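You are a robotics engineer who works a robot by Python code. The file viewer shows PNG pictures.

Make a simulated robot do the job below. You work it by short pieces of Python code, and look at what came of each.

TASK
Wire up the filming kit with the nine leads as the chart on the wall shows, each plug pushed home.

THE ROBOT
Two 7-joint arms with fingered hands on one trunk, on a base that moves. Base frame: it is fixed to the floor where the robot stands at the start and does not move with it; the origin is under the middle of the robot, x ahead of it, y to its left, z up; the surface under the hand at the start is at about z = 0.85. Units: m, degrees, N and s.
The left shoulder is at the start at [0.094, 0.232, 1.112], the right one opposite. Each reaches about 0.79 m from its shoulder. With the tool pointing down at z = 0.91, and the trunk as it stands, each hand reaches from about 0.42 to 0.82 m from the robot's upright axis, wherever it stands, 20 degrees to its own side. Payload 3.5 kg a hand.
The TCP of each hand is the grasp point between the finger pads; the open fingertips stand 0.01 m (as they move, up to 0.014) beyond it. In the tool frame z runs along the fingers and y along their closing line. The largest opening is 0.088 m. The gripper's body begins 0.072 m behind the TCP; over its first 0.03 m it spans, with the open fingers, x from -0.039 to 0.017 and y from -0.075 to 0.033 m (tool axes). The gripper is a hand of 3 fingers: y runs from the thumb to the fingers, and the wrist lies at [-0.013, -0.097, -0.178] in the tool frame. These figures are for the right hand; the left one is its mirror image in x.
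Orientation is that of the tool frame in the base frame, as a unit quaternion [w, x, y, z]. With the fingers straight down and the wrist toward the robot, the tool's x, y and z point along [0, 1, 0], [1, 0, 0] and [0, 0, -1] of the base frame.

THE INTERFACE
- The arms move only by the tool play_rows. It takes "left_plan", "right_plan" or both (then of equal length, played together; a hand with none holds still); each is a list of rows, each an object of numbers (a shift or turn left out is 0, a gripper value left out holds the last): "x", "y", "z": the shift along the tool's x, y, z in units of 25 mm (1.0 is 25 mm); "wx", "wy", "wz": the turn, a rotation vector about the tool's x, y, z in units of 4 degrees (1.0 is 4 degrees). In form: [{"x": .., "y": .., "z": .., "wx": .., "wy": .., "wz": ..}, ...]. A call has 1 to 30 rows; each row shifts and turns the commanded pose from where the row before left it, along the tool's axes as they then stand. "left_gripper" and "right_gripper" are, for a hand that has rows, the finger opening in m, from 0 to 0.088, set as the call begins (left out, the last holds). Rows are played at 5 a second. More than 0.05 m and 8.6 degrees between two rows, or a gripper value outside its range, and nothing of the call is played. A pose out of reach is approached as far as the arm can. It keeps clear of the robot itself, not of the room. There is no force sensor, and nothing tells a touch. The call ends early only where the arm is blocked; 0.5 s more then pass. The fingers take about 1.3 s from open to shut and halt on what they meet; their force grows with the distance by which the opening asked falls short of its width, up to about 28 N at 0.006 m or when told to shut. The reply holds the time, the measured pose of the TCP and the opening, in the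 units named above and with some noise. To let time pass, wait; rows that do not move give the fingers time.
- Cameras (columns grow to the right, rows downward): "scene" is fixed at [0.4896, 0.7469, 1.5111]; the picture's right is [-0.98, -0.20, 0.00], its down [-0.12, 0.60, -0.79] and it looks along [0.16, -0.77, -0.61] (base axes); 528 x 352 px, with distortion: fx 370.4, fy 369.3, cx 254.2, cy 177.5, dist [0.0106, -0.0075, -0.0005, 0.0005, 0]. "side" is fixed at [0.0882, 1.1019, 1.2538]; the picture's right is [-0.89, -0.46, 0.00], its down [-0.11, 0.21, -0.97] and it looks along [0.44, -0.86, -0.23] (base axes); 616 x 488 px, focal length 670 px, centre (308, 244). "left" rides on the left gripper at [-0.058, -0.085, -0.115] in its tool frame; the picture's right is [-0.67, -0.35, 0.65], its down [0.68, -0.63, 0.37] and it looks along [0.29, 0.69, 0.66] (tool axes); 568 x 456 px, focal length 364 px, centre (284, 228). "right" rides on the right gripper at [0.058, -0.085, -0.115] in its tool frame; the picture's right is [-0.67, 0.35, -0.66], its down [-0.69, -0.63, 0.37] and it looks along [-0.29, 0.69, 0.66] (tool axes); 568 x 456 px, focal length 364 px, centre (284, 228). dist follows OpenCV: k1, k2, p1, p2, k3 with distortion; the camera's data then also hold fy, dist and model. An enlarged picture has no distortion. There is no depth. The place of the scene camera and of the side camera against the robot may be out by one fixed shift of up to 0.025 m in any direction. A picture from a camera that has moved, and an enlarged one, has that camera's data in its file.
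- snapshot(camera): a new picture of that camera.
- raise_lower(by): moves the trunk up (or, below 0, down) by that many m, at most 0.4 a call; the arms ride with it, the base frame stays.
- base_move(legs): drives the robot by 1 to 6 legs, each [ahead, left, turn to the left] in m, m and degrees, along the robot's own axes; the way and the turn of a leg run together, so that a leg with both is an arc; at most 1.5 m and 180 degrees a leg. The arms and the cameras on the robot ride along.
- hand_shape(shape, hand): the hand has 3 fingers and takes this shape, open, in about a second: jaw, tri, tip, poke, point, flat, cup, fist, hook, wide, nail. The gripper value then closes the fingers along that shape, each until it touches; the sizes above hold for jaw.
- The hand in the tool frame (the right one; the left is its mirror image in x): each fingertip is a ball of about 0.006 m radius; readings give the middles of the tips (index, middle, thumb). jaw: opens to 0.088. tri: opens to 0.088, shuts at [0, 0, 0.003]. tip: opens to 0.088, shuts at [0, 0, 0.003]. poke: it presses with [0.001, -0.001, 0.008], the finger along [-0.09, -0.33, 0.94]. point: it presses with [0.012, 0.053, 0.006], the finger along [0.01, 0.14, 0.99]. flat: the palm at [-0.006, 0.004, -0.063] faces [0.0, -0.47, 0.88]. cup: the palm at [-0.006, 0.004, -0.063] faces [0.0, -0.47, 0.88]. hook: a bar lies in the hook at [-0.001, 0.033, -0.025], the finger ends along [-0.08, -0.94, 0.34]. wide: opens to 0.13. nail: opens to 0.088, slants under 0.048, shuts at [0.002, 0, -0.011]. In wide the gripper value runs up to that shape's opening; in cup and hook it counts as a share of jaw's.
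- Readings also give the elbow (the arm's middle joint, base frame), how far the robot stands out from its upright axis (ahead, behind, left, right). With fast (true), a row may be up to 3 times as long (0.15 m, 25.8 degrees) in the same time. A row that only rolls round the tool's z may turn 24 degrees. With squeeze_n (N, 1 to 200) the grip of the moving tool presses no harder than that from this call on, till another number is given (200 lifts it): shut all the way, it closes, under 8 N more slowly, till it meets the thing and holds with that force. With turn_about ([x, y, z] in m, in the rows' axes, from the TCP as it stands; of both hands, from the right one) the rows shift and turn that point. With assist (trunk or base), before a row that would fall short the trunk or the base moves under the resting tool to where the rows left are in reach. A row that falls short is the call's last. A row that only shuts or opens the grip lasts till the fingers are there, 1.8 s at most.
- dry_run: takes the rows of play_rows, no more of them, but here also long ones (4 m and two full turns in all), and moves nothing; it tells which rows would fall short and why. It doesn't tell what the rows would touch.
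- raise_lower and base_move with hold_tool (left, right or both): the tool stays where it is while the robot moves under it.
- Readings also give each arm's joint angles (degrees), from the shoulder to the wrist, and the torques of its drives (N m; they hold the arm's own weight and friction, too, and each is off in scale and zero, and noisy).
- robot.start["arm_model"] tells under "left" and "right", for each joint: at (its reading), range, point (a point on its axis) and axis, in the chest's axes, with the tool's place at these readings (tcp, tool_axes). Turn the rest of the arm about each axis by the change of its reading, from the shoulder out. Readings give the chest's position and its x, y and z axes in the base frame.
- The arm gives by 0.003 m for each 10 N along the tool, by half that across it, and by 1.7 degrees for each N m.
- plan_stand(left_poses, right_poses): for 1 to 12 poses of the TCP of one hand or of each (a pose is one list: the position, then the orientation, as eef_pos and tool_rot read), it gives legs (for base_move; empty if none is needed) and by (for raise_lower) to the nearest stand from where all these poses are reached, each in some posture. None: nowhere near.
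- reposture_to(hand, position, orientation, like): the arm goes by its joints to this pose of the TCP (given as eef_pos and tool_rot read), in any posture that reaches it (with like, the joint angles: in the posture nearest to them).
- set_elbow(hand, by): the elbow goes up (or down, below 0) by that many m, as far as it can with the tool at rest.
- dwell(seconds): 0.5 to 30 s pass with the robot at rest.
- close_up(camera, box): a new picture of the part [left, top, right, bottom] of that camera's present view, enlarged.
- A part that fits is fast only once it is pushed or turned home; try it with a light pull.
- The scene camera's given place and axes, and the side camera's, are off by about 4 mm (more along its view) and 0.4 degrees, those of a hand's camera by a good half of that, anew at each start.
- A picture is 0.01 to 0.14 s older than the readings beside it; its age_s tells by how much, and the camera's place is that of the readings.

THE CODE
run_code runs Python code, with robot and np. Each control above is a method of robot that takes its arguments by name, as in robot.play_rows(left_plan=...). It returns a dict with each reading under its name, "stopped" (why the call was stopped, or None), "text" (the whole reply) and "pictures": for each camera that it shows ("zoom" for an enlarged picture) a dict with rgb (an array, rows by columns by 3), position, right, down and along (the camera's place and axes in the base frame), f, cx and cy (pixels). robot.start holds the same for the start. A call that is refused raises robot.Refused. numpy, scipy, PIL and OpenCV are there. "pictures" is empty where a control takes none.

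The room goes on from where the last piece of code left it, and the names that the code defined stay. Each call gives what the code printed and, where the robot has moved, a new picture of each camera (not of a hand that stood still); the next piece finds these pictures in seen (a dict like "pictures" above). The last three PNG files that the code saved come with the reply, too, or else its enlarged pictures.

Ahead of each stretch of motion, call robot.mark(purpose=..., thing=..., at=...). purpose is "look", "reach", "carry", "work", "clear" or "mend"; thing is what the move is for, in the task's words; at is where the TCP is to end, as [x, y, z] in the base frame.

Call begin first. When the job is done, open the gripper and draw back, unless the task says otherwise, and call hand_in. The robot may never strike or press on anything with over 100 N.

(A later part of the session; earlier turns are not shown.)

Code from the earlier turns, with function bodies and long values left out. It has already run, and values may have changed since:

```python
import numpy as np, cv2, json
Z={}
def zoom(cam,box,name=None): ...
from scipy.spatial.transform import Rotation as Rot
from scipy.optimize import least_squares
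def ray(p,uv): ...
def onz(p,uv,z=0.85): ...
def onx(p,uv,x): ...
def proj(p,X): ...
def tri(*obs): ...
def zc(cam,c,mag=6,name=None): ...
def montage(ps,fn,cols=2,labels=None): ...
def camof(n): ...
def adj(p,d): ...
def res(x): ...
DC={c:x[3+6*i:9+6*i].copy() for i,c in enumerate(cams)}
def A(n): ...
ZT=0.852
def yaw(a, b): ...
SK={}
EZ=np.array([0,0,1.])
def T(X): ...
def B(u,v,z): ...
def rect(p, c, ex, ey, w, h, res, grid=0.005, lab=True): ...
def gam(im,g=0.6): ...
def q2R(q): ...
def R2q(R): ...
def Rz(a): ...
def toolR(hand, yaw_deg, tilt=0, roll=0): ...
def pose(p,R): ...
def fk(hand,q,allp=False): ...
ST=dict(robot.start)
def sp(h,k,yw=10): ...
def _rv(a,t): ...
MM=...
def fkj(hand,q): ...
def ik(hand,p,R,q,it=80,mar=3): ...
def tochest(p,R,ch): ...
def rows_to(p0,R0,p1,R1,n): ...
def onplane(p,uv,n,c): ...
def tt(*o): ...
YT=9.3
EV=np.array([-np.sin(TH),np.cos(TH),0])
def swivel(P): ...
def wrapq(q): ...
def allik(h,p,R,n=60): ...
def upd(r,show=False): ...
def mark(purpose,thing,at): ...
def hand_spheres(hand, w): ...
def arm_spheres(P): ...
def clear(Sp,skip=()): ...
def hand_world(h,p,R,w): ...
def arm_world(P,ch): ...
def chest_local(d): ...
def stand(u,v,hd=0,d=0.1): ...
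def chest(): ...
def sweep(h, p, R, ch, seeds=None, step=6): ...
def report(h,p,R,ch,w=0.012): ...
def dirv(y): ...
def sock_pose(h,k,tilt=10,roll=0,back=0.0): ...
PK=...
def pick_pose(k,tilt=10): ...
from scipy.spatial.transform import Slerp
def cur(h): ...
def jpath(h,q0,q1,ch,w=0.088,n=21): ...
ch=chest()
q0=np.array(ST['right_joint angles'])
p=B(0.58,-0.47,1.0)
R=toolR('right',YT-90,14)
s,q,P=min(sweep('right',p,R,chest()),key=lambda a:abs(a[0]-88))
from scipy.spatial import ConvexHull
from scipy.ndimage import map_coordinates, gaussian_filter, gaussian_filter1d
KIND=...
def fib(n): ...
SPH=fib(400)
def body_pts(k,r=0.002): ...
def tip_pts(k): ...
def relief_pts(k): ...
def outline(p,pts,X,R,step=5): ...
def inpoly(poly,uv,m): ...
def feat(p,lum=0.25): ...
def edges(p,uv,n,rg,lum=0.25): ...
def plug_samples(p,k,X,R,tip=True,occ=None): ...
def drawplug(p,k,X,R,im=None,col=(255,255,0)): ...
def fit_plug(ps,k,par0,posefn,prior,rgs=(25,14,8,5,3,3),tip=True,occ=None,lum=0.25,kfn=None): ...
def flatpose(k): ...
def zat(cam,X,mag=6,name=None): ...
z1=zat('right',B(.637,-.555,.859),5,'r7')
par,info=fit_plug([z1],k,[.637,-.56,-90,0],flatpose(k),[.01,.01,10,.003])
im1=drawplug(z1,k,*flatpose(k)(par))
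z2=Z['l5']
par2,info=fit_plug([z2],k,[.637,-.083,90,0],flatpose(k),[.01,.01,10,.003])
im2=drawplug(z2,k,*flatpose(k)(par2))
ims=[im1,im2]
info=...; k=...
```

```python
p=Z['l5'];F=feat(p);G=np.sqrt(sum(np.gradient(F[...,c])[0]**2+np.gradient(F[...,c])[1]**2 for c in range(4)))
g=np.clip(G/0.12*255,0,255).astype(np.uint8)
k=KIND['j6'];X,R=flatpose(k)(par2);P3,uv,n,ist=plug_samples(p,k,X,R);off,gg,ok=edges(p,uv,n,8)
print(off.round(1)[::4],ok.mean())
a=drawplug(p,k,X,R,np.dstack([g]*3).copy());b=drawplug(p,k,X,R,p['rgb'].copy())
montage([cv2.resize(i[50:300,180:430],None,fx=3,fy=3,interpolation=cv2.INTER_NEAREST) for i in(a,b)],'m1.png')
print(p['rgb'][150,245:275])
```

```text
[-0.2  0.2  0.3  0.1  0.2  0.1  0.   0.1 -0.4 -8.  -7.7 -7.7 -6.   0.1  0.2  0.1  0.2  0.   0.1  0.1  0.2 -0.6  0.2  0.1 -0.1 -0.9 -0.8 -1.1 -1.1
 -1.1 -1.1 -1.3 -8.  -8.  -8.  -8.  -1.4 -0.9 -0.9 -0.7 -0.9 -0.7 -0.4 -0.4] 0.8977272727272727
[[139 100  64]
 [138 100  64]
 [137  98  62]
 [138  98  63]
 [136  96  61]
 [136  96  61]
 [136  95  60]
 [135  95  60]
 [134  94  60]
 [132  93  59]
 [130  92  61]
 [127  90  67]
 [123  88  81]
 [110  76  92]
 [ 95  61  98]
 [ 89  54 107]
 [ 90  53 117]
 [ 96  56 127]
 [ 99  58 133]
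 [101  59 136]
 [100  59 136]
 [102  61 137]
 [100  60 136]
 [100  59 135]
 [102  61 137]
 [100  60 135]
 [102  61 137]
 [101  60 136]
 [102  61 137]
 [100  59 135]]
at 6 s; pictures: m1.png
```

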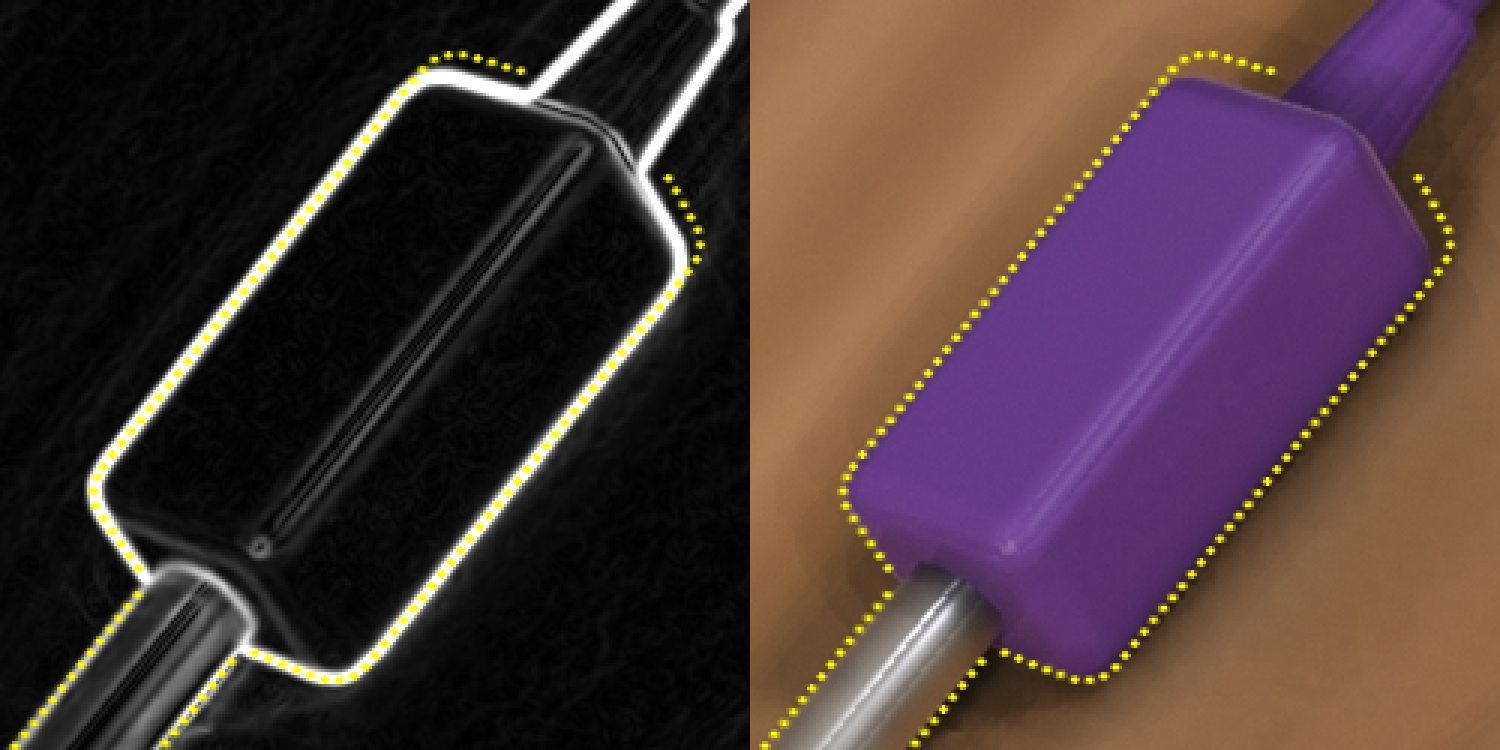

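```python
for k in KIND.values(): k['r']=0.0015
_bp=body_pts
def body_pts(k): 
    r=k['r'];c=np.array([-k['L']/2,0,0]);hs=np.array([k['L'],k['W'],k['H']])/2-r
    return c+SG*hs+r*SS
SS=[];SG=[]
for a in(1,-1):
    for b in(1,-1):
        for d in(1,-1):
            s=SPH[(SPH[:,0]*a>-.1)&(SPH[:,1]*b>-.1)&(SPH[:,2]*d>-.1)];SS.append(s);SG.append(np.tile([a,b,d],(len(s),1)))
SS=np.vstack(SS);SG=np.vstack(SG)
def fit_dims(kind,views,keys):
    k0=KIND[kind];x=np.r_[[k0[a]*1000 for a in keys],np.ravel([[v[1][0]*1000,v[1][1]*1000,v[1][2]] for v in views])];x0=x.copy();nk=len(keys)
    def un(x):
        k=dict(k0);k.update({a:b/1000 for a,b in zip(keys,x)});return k,[flatpose(k)([a/1000,b/1000,c,0]) for a,b,c in x[nk:].reshape(-1,3)]
    for rg in(22,12,8,5,3,3):
        k,ps=un(x);D=[]
        for (p,_),(X,R) in zip(views,ps):
            P3,uv,n,ist=plug_samples(p,k,X,R);off,g,ok=edges(p,uv,n,rg);ok&=g>0.02;D.append((p,(uv+off[:,None]*n)[ok],n[ok],ist[ok]))
        def f(x):
            k,ps=un(x);r=[]
            for (p,t,n,ist),(X,R) in zip(D,ps):
                sb=(proj(p,body_pts(k)@R.T+X)@n.T).max(0);st=(proj(p,tip_pts(k)@R.T+X)@n.T).max(0);r.append(np.where(ist,st,sb)-(t*n).sum(1))
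            return np.concatenate(r+[(x-x0)[:nk]/1.5])
        so=least_squares(f,x,loss='soft_l1',f_scale=max(.7,rg/6),diff_step=1e-5);x=so.x
    k,ps=un(x);print(kind,{a:round(b,2) for a,b in zip(keys,x)},x[nk:].reshape(-1,3).round(1).tolist(),np.median(np.abs(so.fun)))
    return [drawplug(p,k,X,R) for (p,_),(X,R) in zip(views,ps)]
ims=fit_dims('j6',[(Z['l5'],[.639,-.08,90]),(Z['l_pur'],[.638,-.08,90]),(Z['r7'],[.639,-.556,-90])],['L','W','H','r','tl','td'])
ims+=fit_dims('hdmi',[(Z['r6'],[.537,-.449,-90]),(Z['r_teal'],[.537,-.449,-90]),(Z['l_blue'],[.68,.083,90]),(Z['l4'],[.68,.083,90])],['L','W','H','r','tl','tw','th'])
ims+=fit_dims('dc',[(Z['l4'],[.608,.076,90]),(Z['l_red'],[.608,.076,90])],['L','W','H','r','tl','td'])
montage(ims,'m1.png',3)
```

```text
j6 {'L': np.float64(30.44), 'W': np.float64(15.43), 'H': np.float64(15.1), 'r': np.float64(3.07), 'tl': np.float64(29.43), 'td': np.float64(6.29)} [[637.4, -83.3, 90.0], [638.6, -84.1, 89.6], [637.9, -557.4, -90.3]] 0.31243545307836484
hdmi {'L': np.float64(31.0), 'W': np.float64(21.26), 'H': np.float64(12.64), 'r': np.float64(3.6), 'tl': np.float64(8.57), 'tw': np.float64(13.26), 'th': np.float64(1.54)} [[538.5, -449.9, -86.3], [539.4, -449.0, -88.0], [682.5, 84.0, 91.0], [682.0, 83.9, 87.0]] 0.75425737290999
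dc {'L': np.float64(29.77), 'W': np.float64(13.58), 'H': np.float64(11.13), 'r': np.float64(2.41), 'tl': np.float64(9.3), 'td': np.float64(5.31)} [[608.8, 76.1, 89.6], [610.0, 76.1, 89.7]] 0.2899636956691438
at 6 s; pictures: m1.png
```

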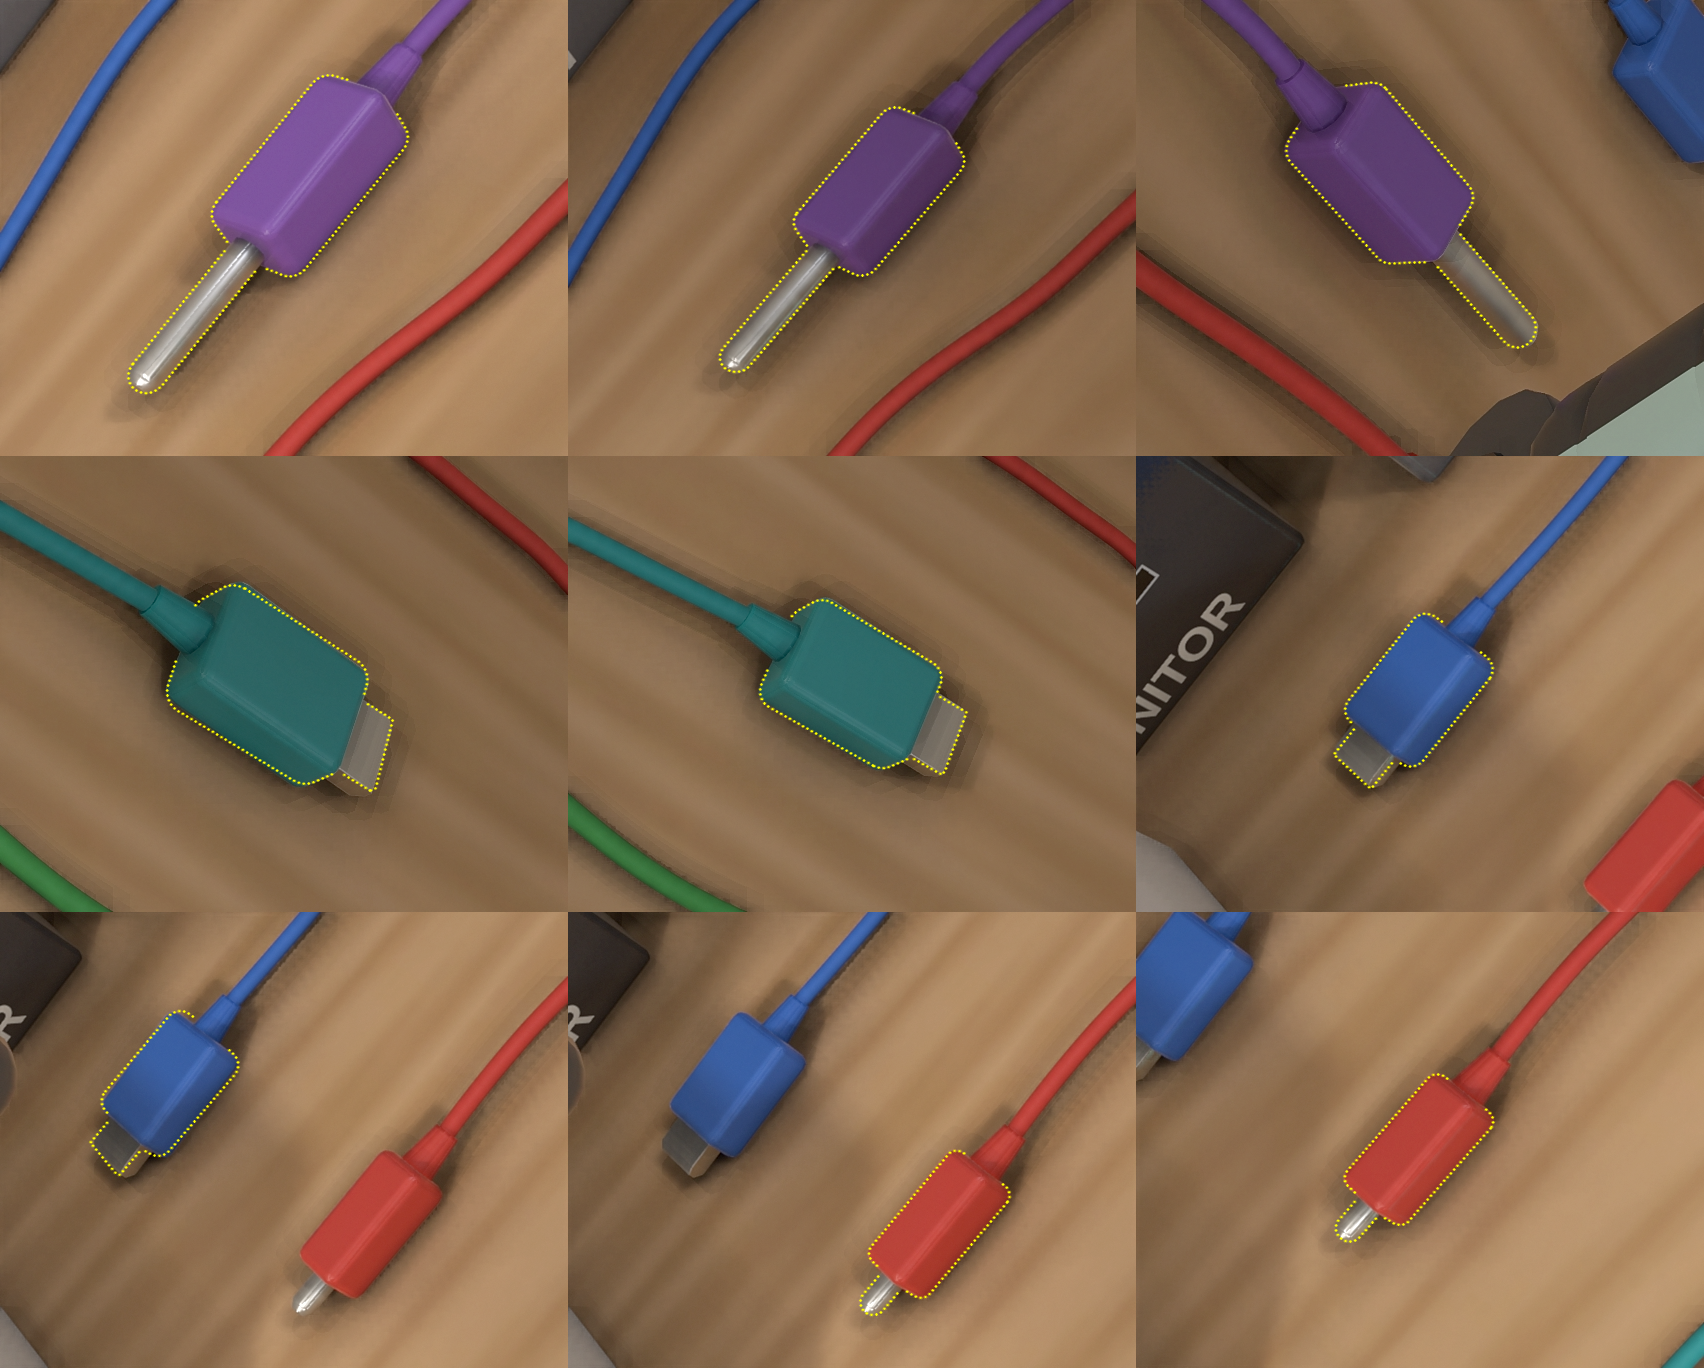

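```python
KIND['j6'].update(W=.015,H=.015,r=.0025,tl=.0295)
for kk in('hdmi','usb','dc','j3'): KIND[kk]['r']=.002
CMD={'left':(np.array([0.448,0.150,1.0476]),toolR('left',90)),'right':(B(0.58,-0.47,1.0),toolR('right',YT-90,14))}
def ang(R0,R1): return np.degrees(np.linalg.norm(Rot.from_matrix(R0.T@R1).as_rotvec()))
def path(wps,smooth=0.12):
    ps=np.array([w[0] for w in wps]);Rs=Rot.from_matrix([w[1] for w in wps])
    c=np.r_[0,np.cumsum([max(np.linalg.norm(ps[i+1]-ps[i]),ang(wps[i][1],wps[i+1][1])*0.05/8.6,1e-6) for i in range(len(wps)-1)])]
    s=np.linspace(0,c[-1],301);Pp=np.c_[[np.interp(s,c,ps[:,j]) for j in range(3)]].T;Q=Slerp(c,Rs)(s).as_quat()
    for i in range(1,len(Q)):
        if Q[i]@Q[i-1]<0:Q[i]*=-1
    Y=np.c_[Pp,Q]
    if len(wps)>2:
        sg=min(smooth*0.1/c[-1]*300,30);E=np.r_[2*Y[0]-Y[:0:-1],Y,2*Y[-1]-Y[-2::-1]];Y=gaussian_filter1d(E,sg,axis=0)[300:601]
    return Y,c[-1]
def sample(Y,n,ease=True):
    t=np.arange(n+1)/n
    if ease and n>2:
        a=min(0.3,3.0/n);tt_=np.linspace(0,1,1001);v=np.minimum(1,np.minimum(tt_,1-tt_)/a+0.12);cs=np.cumsum(v);t=np.interp(t,tt_,(cs-cs[0])/(cs[-1]-cs[0]))
    Ys=np.c_[[np.interp(t*300,np.arange(301),Y[:,j]) for j in range(7)]].T
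    return [(y[:3],Rot.from_quat(y[3:]).as_matrix()) for y in Ys]
def torows(S_):
    rows=[]
    for (p0,R0),(p1,R1) in zip(S_[:-1],S_[1:]):
        d=R0.T@(p1-p0)/0.025;w=np.degrees(Rot.from_matrix(R0.T@R1).as_rotvec())/4
        rows.append({k:round(float(v),5) for k,v in zip(('x','y','z','wx','wy','wz'),np.r_[d,w])})
    return rows
def simulate(h,S_,w,ch=None,q=None):
    ch=ch or chest();q=np.array(ST[h+'_joint angles'] if q is None else q);hc=[];ac=[];mg=[];em=0
    for i,(p,R) in enumerate(S_):
        q,e,P=ik(h,*tochest(p,R,ch),q,mar=1);em=max(em,e);hc.append(clear(hand_world(h,p,R,w),('table',))+(i,));ac.append(clear(arm_world(P,ch))+(i,))
        m=np.minimum(q-MM[h]['lo'],MM[h]['hi']-q);mg.append((round(float(m.min())),int(m.argmin())+1,i))
    return f'{h}: hand {min(hc)} arm {min(ac)} joint margin {min(mg)} ikerr {em:.4f} end {q.round(0)} sw {swivel(P):.0f}',min(hc)[0],min(ac)[0]
def sync(h,tgt=None,k=0.35):
    p,R=cur(h)
    if tgt is not None and np.linalg.norm(p-tgt[0])<0.005 and ang(R,tgt[1])<1.5:
        p=tgt[0]+k*(p-tgt[0]);R=tgt[1]@Rot.from_rotvec(k*Rot.from_matrix(tgt[1].T@R).as_rotvec()).as_matrix()
    CMD[h]=(p,R)
def move(left=None,right=None,lg=None,rg=None,v=0.036,n=None,go=True,check=True,smooth=0.12,ease=True,minclear=0.004,pad=0,k=0.35,quiet=False,**kw):
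    W={h:w for h,w in(('left',left),('right',right)) if w is not None};Ys={h:path([CMD[h]]+list(w),smooth) for h,w in W.items()}
    if n is None:
        n=max(2,int(np.ceil(max(y[1] for y in Ys.values())/v))+2)
    for _ in range(30):
        Sm={h:sample(y[0],n,ease) for h,y in Ys.items()}
        if all(np.linalg.norm(a[0]-b[0])<0.049 and ang(a[1],b[1])<8.4 for s in Sm.values() for a,b in zip(s[:-1],s[1:])):break
        n+=1
    assert n+pad<=30,n
    plans={h+'_plan':torows(s)+[{}]*pad for h,s in Sm.items()};G={'left':lg,'right':rg};ok=True
    if check:
        for h,s in Sm.items():
            t,a,b=simulate(h,s,G[h] if G[h] is not None else ST[h+'_width']);print(t);ok&=a>minclear and b>0.008
        t=robot.dry_run(**plans)['text'].split('\n');t=[x for x in t if 'fingertips' not in x];print(n,'rows;',t);ok&=t[0].startswith('every')
    if not go or not ok:
        if go: print('NOT PLAYED')
        return None
    for h in W:
        if G[h] is not None: kw[h+'_gripper']=float(G[h])
    r=upd(robot.play_rows(**plans,**kw))
    for h,s in Sm.items():
        p,R=cur(h)
        if not quiet: print(h,'at',T(p),'err mm',(T(p-s[-1][0])*1000).round(1),'deg',round(ang(R,s[-1][1]),2),'w',ST[h+'_width'],'q',ST[h+'_joint angles'],'elbow',T(ST[h+'_elbow']))
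        sync(h,s[-1],k)
    return r
def grasp_pose(h,k,par,tilt=14,back=0.0195,hz=None):
    # par: body front u,v, yaw (table frame)
    yw=par[2]+YT;R=toolR(h,yw,tilt);hz=hz or (0.0064+0.005*np.sin(np.radians(tilt))+max(0,k['H']-0.012)*0.2)
    return B(par[0],par[1],ZT+hz)-back*dirv(yw)-0.003*R[:,2],R
def up(P_,d): return P_[0]-d*P_[1][:,2],P_[1]
def lift(P_,d): return P_[0]+d*EZ,P_[1]
k=KIND['j6'];gL=grasp_pose('left',k,[.638,-.0837,90]);gR=grasp_pose('right',k,[.638,-.557,-90])
mark('reach','purple lead',gL[0])
r=move(left=[(B(0.57,-0.06,0.99),gL[1]),up(gL,0.06)],right=[up(gR,0.06)],lg=0.034,rg=0.034)
```

```text
left: hand (0.0433, 'supply', 5, 11) arm (0.1049, 'table', 0, 11) joint margin (18, 4, 0) ikerr 0.0002 end [ 130.   28.  -84.   69.  110. -115.  110.] sw -67
right: hand (0.0665, 'rec', 6, 11) arm (0.1419, 'table', 3, 11) joint margin (43, 1, 0) ikerr 0.0001 end [115.  80. -84.  72. 105. -71.  27.] sw 85
11 rows; ['every row is in reach']
left at [ 0.6374 -0.1174  0.9213] err mm [-0.6  1.  -0. ] deg 0.33 w 0.0333 q [131.6, 28.3, -86.0, 70.4, 111.6, -114.2, 110.5] elbow [0.4506 0.1284 1.0973]
right at [ 0.6388 -0.5218  0.9209] err mm [ 0.8  0.5 -0.4] deg 0.2 w 0.0333 q [115.3, 81.0, -84.1, 73.4, 105.2, -71.2, 27.7] elbow [ 0.2518 -0.5034  1.0655]
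at 9 s; pictures: scene, right, left, side
```

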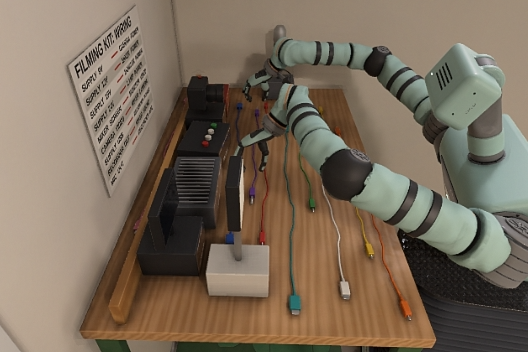

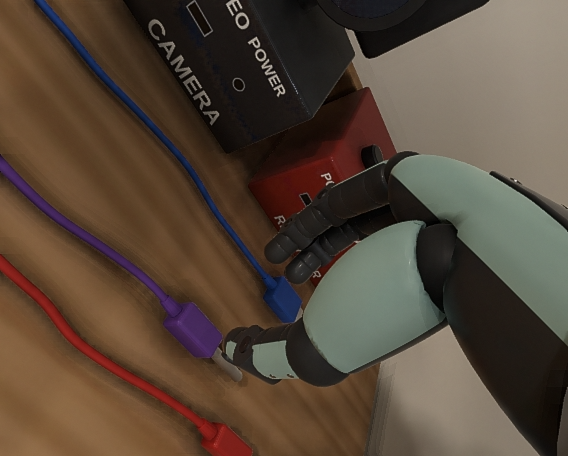

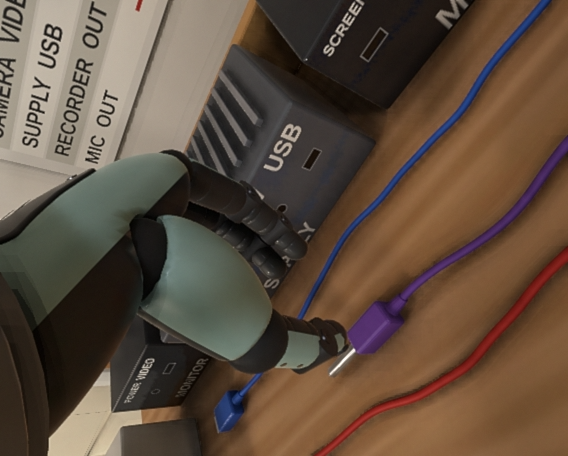

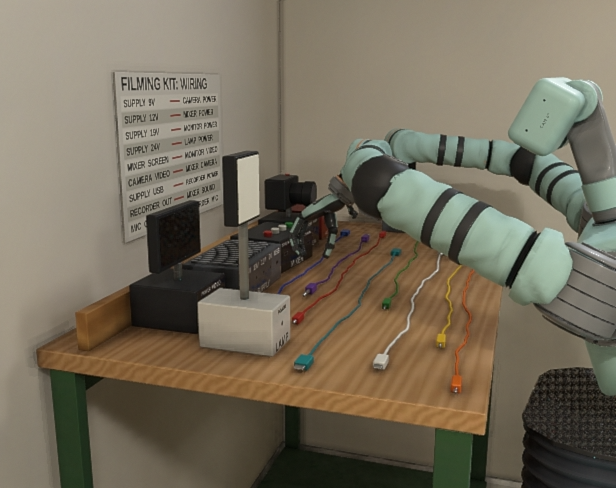

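```python
print(ST['left_fingertips'],ST['right_fingertips'])
def camtool(h,p):
    # the picture p expressed in the tool frame, with nominal mount
    s=-1 if h=='left' else 1
    q={k:v for k,v in p.items()};pos,Rm=MOUNT[h];q['position']=pos;q['right'],q['down'],q['along']=Rm.T;return q
def nom(h):
    s=-1 if h=='left' else 1
    M=np.array([[-0.670,0.349*s,-0.655*s],[-0.685*s,-0.630,0.366],[-0.285*s,0.694,0.661]]).T
    return np.array([0.0575*s,-0.085,-0.116]),Rot.from_matrix(M).as_matrix()
MOUNT={h:nom(h) for h in('left','right')}
def camworld(h,p,P_=None):
    x,R=P_ or CMD[h];q=dict(p);pos,Rm=MOUNT[h];q['position']=x+R@pos;q['right'],q['down'],q['along']=(R@Rm).T;return q
ims=[]
for h,par in[('left',[.638,-.0837,90,0]),('right',[.638,-.557,-90,0])]:
    k=KIND['j6'];z=zat(h,B(par[0],par[1],.859)-0.005*dirv(par[2]+YT),4.5,h[0]+'_hov1')
    for zz in(z,camworld(h,z)):
        pa,info=fit_plug([zz],k,par,flatpose(k),[.005,.005,5,1e-5],tip=False);print(h,pa,info)
    pb,info=fit_plug([zz],k,pa,flatpose(k),[.005,.005,5,.004],rgs=(5,3,3));print(' free z',pb,info)
    ims.append(drawplug(zz,k,*flatpose(k)(pa)))
    z=zc(h,(265 if h=='right' else 303,300),3.2,h[0]+'_fing1');zt=camtool(h,z);im=gam(z['rgb']).copy()
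    for t in ST[h+'_fingertips']:
        c=proj(zt,t);rr=0.006*z['f']/((np.array(t)-zt['position'])@zt['along']);cv2.circle(im,tuple(int(a*16) for a in c),int(rr*16),(255,255,0),1,cv2.LINE_AA,4)
    ims.append(im)
montage(ims,'m1.png',2)
```

```text
[[-0.005, 0.0235, 0.0025], [0.0086, 0.0226, 0.0035], [-0.0003, -0.0239, 0.0034]] [[0.0046, 0.0232, 0.0037], [-0.01, 0.0214, 0.0022], [0.0001, -0.0241, 0.0027]]
left [ 0.639  -0.0837 89.2256 -0.    ] {'n': 115, 'med': 0.68, 'inl': 0.75}
left [ 0.6382 -0.0851 87.495  -0.    ] {'n': 76, 'med': 0.58, 'inl': 0.76}
 free z [ 0.6391 -0.0839 88.2857 -0.002 ] {'n': 122, 'med': 0.77, 'inl': 0.8}
right [  0.6367  -0.5567 -90.2799   0.    ] {'n': 125, 'med': 0.73, 'inl': 0.99}
right [  0.637   -0.5559 -90.5862   0.    ] {'n': 125, 'med': 0.88, 'inl': 0.91}
 free z [  0.6363  -0.5549 -90.1805   0.0015] {'n': 177, 'med': 0.16, 'inl': 0.99}
at 9 s; pictures: m1.png
```

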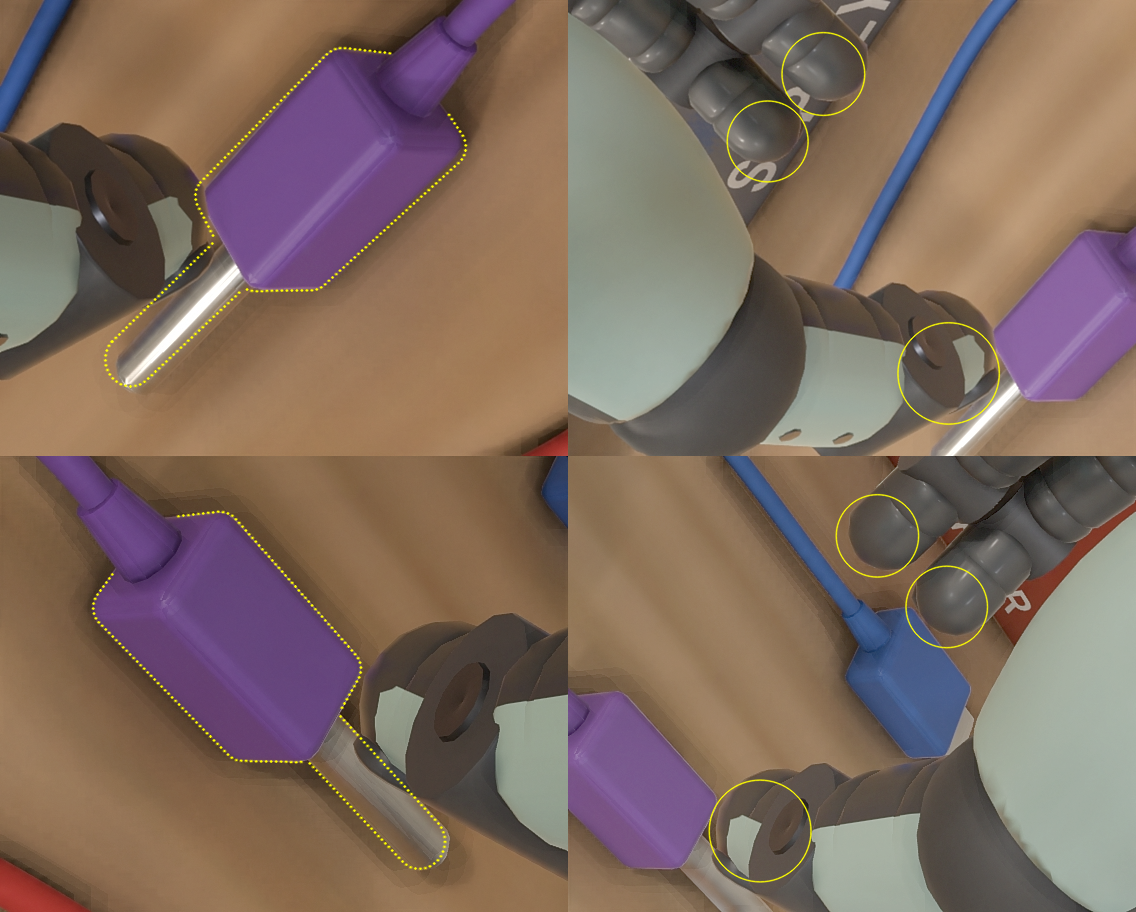

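```python
k=KIND['j6'];gL=grasp_pose('left',k,[.6383,-.0843,89.7]);gR=grasp_pose('right',k,[.637,-.5562,-90.2])
r=move(left=[gL],right=[gR],n=6)
def grip(lg=None,rg=None,n=1,**kw):
    a={}
    if lg is not None:a.update(left_plan=[{}]*n,left_gripper=float(lg))
    if rg is not None:a.update(right_plan=[{}]*n,right_gripper=float(rg))
    r=upd(robot.play_rows(**a,**kw))
    for h,g in(('left',lg),('right',rg)):
        if g is not None: print(h,'w',ST[h+'_width'],ST[h+'_fingertips'],'at',T(cur(h)[0]),'vs cmd mm',(T(cur(h)[0]-CMD[h][0])*1000).round(1))
    return r
if r:
    r=grip(0,0)
    zc('left',(310,300),4,'l_g1');zc('right',(258,300),4,'r_g1');zat('side',gL[0],6,'sd_g1');zat('scene',gL[0],6,'s_g1')
    montage([gam(Z[n]['rgb']) for n in('l_g1','r_g1','sd_g1','s_g1')],'m1.png')
```

```text
left: hand (0.0353, 'supply', 6, 6) arm (0.1009, 'table', 1, 6) joint margin (39, 1, 0) ikerr 0.0002 end [ 125.   30.  -88.   77.  104. -109.  113.] sw -66
right: hand (0.0601, 'rec', 6, 3) arm (0.1314, 'table', 4, 6) joint margin (55, 1, 0) ikerr 0.0002 end [108.  81. -86.  74. 101. -62.  26.] sw 81
6 rows; ['every row is in reach']
left at [ 0.6388 -0.1039  0.8648] err mm [0.6 0.6 1.7] deg 0.43 w 0.0333 q [126.3, 30.5, -88.2, 77.3, 105.5, -109.7, 113.9] elbow [0.4668 0.1435 1.0675]
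right at [ 0.6375 -0.5371  0.8635] err mm [ 0.4 -1.1  0.4] deg 0.12 w 0.0333 q [108.2, 81.7, -84.4, 75.0, 100.3, -62.7, 26.9] elbow [ 0.2446 -0.5103  1.048 ]
left w 0.0079 [[-0.0056, 0.0085, 0.004], [0.008, 0.01, 0.0032], [-0.0001, -0.0126, 0.0019]] at [ 0.639  -0.104   0.8647] vs cmd mm [0.6 0.3 1. ]
right w 0.0082 [[0.0052, 0.0102, 0.0026], [-0.0091, 0.0108, 0.0031], [-0.0009, -0.0108, 0.0021]] at [ 0.6377 -0.5371  0.8633] vs cmd mm [ 0.5 -0.8  0. ]
at 13 s; pictures: scene, right, left, side, m1.png
```

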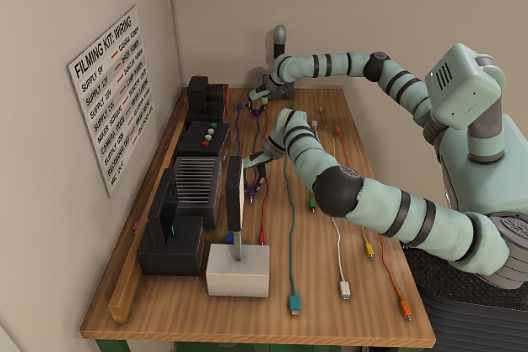

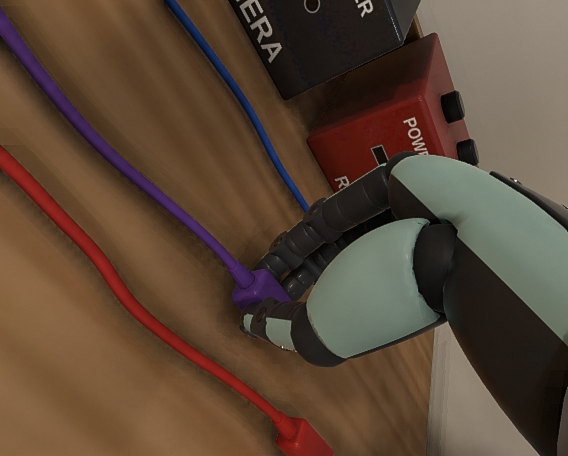

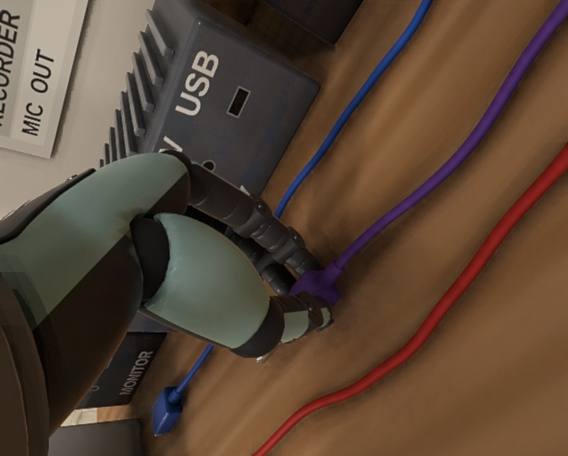

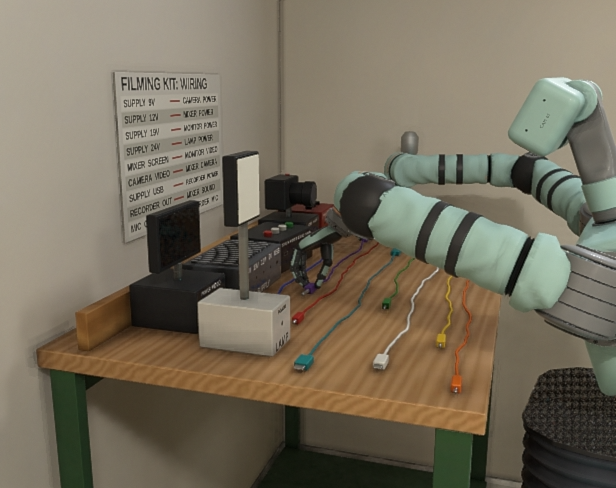

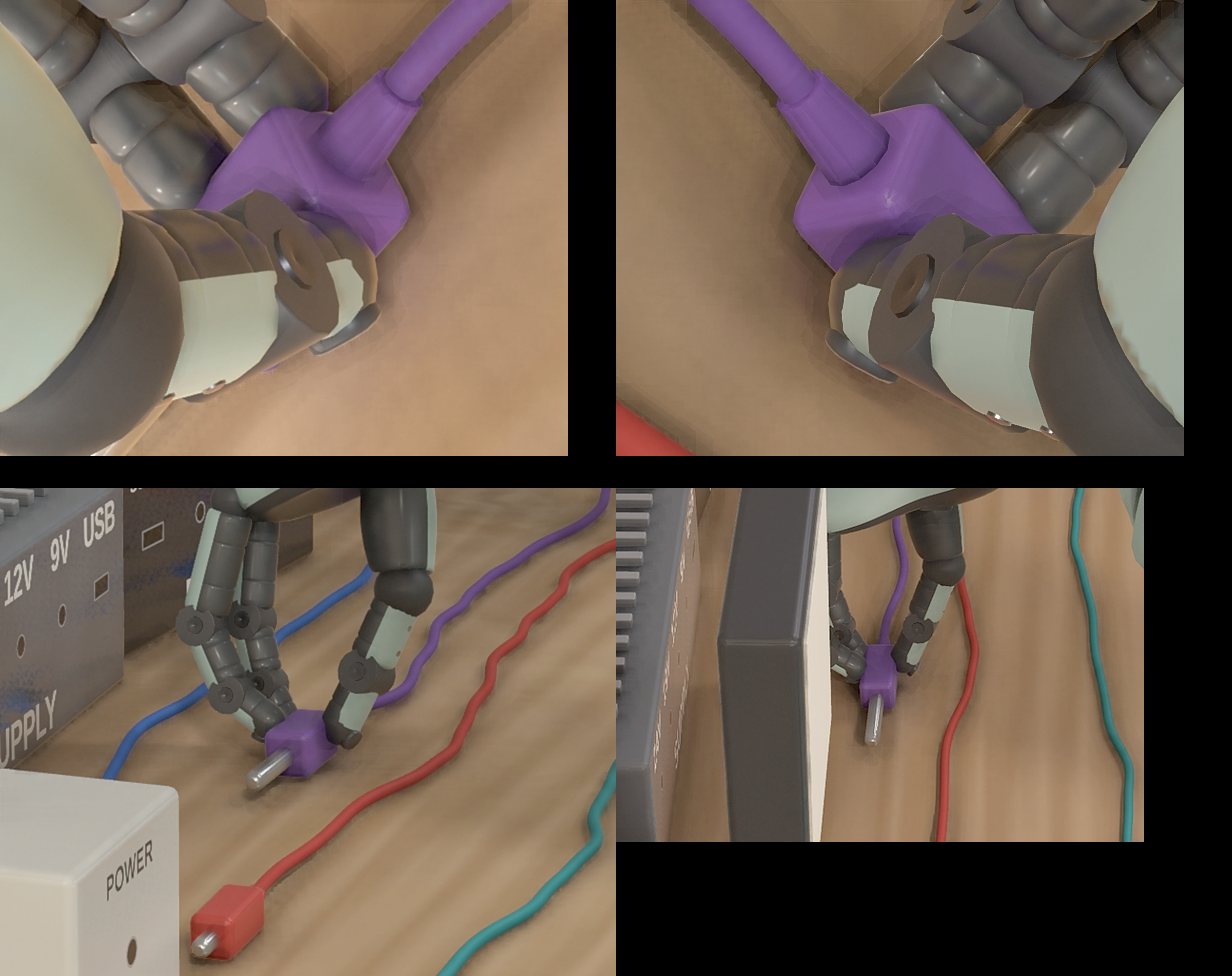

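```python
for kk in KIND.values(): kk.update(rl=0.010,r0=0.0042,r1=0.0031)
_a=np.linspace(0,2*np.pi,32,endpoint=False)
def relief_pts(k,ext=0): return np.vstack([np.c_[0*_a-k['L'],k['r0']*np.cos(_a),k['r0']*np.sin(_a)],np.c_[0*_a-k['L']-k['rl']-ext,k['r1']*np.cos(_a),k['r1']*np.sin(_a)]])
def plug_samples(p,k,X,R,tip=True,occ=None,relief=True):
    P3,uv,n,bh=outline(p,body_pts(k),X,R);T3,tuv,tn,th=outline(p,tip_pts(k),X,R);R3,ruv,rn,rh=outline(p,relief_pts(k),X,R);rh2=outline(p,relief_pts(k,0.012),X,R)[3]
    keep=~inpoly(th,uv,3)&~inpoly(rh2,uv,3);P3,uv,n=P3[keep],uv[keep],n[keep];ist=np.zeros(len(uv),int)
    if tip:
        kt=~inpoly(bh,tuv,3);P3=np.r_[P3,T3[kt]];uv=np.r_[uv,tuv[kt]];n=np.r_[n,tn[kt]];ist=np.r_[ist,np.ones(kt.sum(),int)]
    if relief:
        kt=~inpoly(bh,ruv,3)&(R3[:,0]>-k['L']-k['rl']+0.0006)&(R3[:,0]<-k['L']-0.0006);P3=np.r_[P3,R3[kt]];uv=np.r_[uv,ruv[kt]];n=np.r_[n,rn[kt]];ist=np.r_[ist,2*np.ones(kt.sum(),int)]
    if occ is not None and len(uv):
        m=occ(p,uv,n);P3,uv,n,ist=P3[m],uv[m],n[m],ist[m]
    return P3,uv,n,ist
def drawplug(p,k,X,R,im=None,col=(255,255,0),occ=None):
    im=gam(p['rgb'],0.75).copy() if im is None else im
    P3,uv,n,_=plug_samples(p,k,X,R);m=occ(p,uv,n) if occ else np.ones(len(uv),bool)
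    for (x,y),a in zip(uv,m): cv2.circle(im,(int(round(x*16)),int(round(y*16))),11,col if a else (0,200,255),-1,cv2.LINE_AA,4)
    return im
zr=Z['r_g1'];TP=np.array([(212,330),(212,268),(236,240),(298,228),(333,207),(354,228),(476,228),(490,120),(600,-50),(1200,-50),(1200,800),(560,640),(430,450),(330,400),(270,392)],float)
TPN=(TP-[zr['cx'],zr['cy']])/zr['f'];TT0=(proj(camtool('right',zr),[-0.0003,-0.0112,0.0025])-[zr['cx'],zr['cy']])/zr['f']
def thumb_occ(h,ty=-0.0112,m=7):
    def occ(p,uv,n):
        d=(proj(camtool('right',zr),[-0.0003,ty,0.0025])-[zr['cx'],zr['cy']])/zr['f']-TT0
        w=np.clip((430-TP[:,0])/200,0,1)[:,None];Q=(TPN+d*w)*[1 if h=='right' else -1,1]*p['f']+[p['cx'],p['cy']]
        return ~inpoly(Q,uv,m*p['f']/1456)
    return occ
def inhand_fn(X0,R0): return lambda a:(X0+R0@np.array(a[:3]),R0@Rot.from_rotvec(np.radians(a[3:6])).as_matrix())
IH={};ims=[]
for h,par in[('left',[.6383,-.0843,89.7,0]),('right',[.637,-.5562,-90.2,0])]:
    k=KIND['j6'];X,R=flatpose(k)(par);x,Rt=CMD[h];X0,R0=Rt.T@(X-x),Rt.T@R;z=camtool(h,Z[h[0]+'_g1']);occ=thumb_occ(h,ST[h+'_fingertips'][2][1])
    for pr in([.002,.002,1e-5,1e-3,1e-3,3],[.002,.002,.002,3,3,3]):
        a,info=fit_plug([z],k,np.zeros(6),inhand_fn(X0,R0),pr,occ=occ,tip=False);print(h,(a[:3]*1000).round(2),a[3:].round(2),info)
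        ims.append(drawplug(z,k,*inhand_fn(X0,R0)(a),occ=occ))
    IH[h]=inhand_fn(X0,R0)(a);print(IH[h][0])
montage(ims,'m1.png')
```

```text
left [-0.61  1.3  -0.  ] [ 0.   -0.    0.78] {'n': 48, 'med': 0.61, 'inl': 0.81}
left [ 1.76 -2.43 -2.67] [-1.9  -2.17 -1.09] {'n': 67, 'med': 0.29, 'inl': 0.96}
[0.0195 0.0023 0.0119]
right [1.18 2.37 0.  ] [-0.   -0.    3.79] {'n': 65, 'med': 0.33, 'inl': 0.94}
right [-0.14  1.05  1.66] [-2.98  0.07  4.76] {'n': 73, 'med': 0.24, 'inl': 0.97}
[-0.0186  0.0009  0.0068]
at 13 s; pictures: m1.png
```

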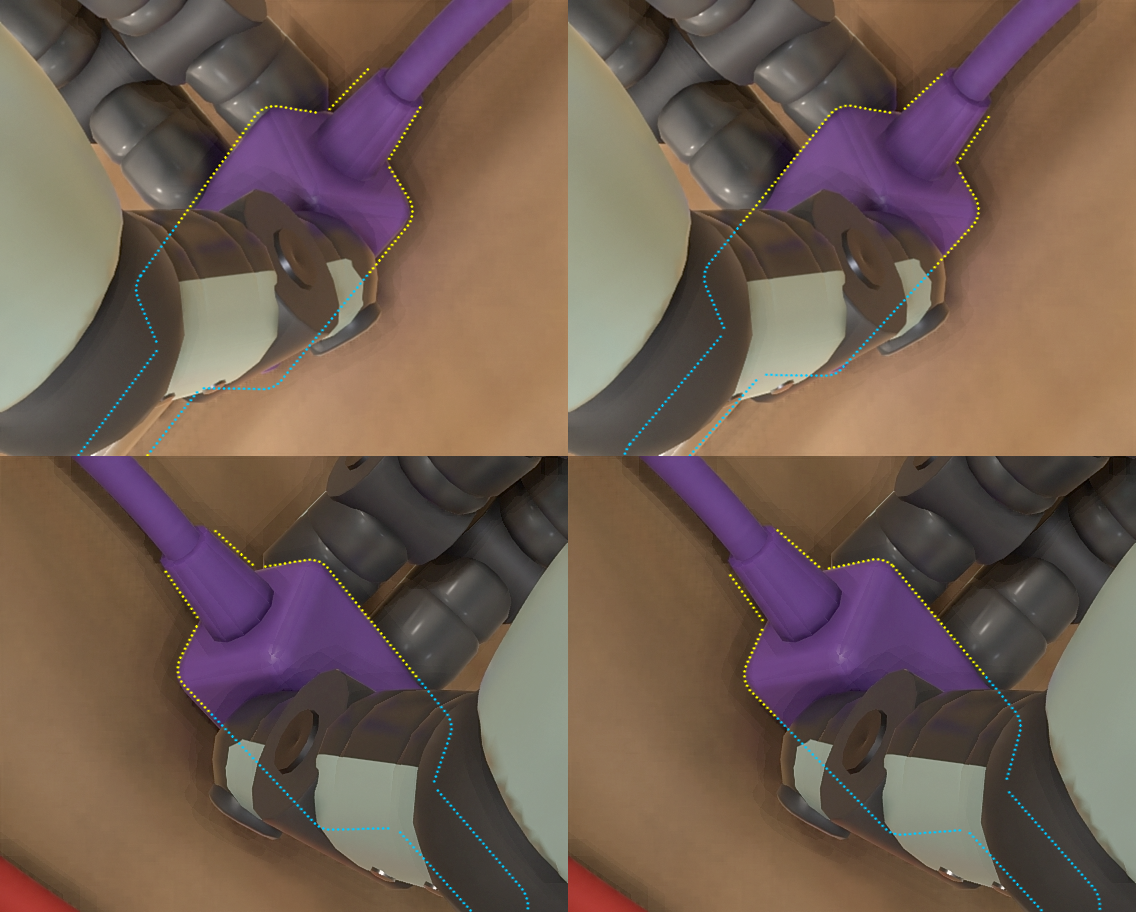

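```python
def fit_dims2(k0,views,keys):
    x=np.r_[[k0[a]*1000 for a in keys],np.ravel([[v[1][0]*1000,v[1][1]*1000,v[1][2]] for v in views])];x0=x.copy();nk=len(keys)
    def un(x):
        k=dict(k0);k.update({a:b/1000 for a,b in zip(keys,x)});return k,[flatpose(k)([a/1000,b/1000,c,0]) for a,b,c in x[nk:].reshape(-1,3)]
    for rg in(12,8,5,3,3):
        k,ps=un(x);D=[]
        for (p,_),(X,R) in zip(views,ps):
            P3,uv,n,ist=plug_samples(p,k,X,R,tip=False);off,g,ok=edges(p,uv,n,rg);ok&=g>0.02;D.append((p,(uv+off[:,None]*n)[ok],n[ok],ist[ok]))
        def f(x):
            k,ps=un(x);r=[]
            for (p,t,n,ist),(X,R) in zip(D,ps):
                sb=(proj(p,body_pts(k)@R.T+X)@n.T).max(0);rp=proj(p,relief_pts(k)@R.T+X);a=rp[(rp[:32]@n.T).argmax(0)];b=rp[32+(rp[32:]@n.T).argmax(0)]
                d=b-a;s=((t-a)*d).sum(1)/(d*d).sum(1);st=((a+s[:,None]*d)*n).sum(1);r.append(np.where(ist==2,st,sb)-(t*n).sum(1))
            return np.concatenate(r+[(x-x0)[:nk]/0.5])
        so=least_squares(f,x,loss='soft_l1',f_scale=max(.7,rg/6),diff_step=1e-5);x=so.x
    k,ps=un(x);print({a:round(float(b),2) for a,b in zip(keys,x)},x[nk:].reshape(-1,3).round(1).tolist(),np.median(np.abs(so.fun)))
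    return k,[drawplug(p,k,X,R) for (p,_),(X,R) in zip(views,ps)]
kf,ims=fit_dims2(KIND['j6'],[(Z['l5'],[.6374,-.0833,90]),(Z['l_hov1'],[.639,-.0837,90]),(Z['r7'],[.6379,-.5574,-90]),(Z['r_hov1'],[.6367,-.5567,-90])],['L','W','H','r','r0','r1'])
k=dict(KIND['j6'],r0=kf['r0'],r1=kf['r1'])
fn=lambda a:(B(a[0],a[1],a[2]),Rz(a[3]+YT)@Rot.from_euler('y',a[4],degrees=True).as_matrix())
ps=[A('sd_g1'),A('s_g1')]
def frontonly(p,uv,n):
    c=proj(p,B(.638,-.09,.859));d=proj(p,B(.638,-.05,.859))-c;return (uv-c)@d>0
a,info=fit_plug(ps,k,[.638,-.0843,.8595,90,0],fn,[.004,.004,.004,5,5],rgs=(10,6,4,3,2),occ=frontonly);print(a,info)
ims+=[drawplug(p,k,*fn(a),occ=frontonly) for p in ps]
montage(ims,'m1.png',3)
```

```text
{'L': 30.1, 'W': 14.99, 'H': 15.04, 'r': 2.65, 'r0': 4.05, 'r1': 2.79} [[637.4, -83.5, 90.0], [638.8, -83.8, 90.0], [637.7, -557.1, -90.6], [636.6, -556.7, -90.6]] 0.6173284140485791
[ 0.639  -0.0837  0.8617 87.6999  0.4297] {'n': 45, 'med': 0.23, 'inl': 0.98}
at 13 s; pictures: m1.png
```

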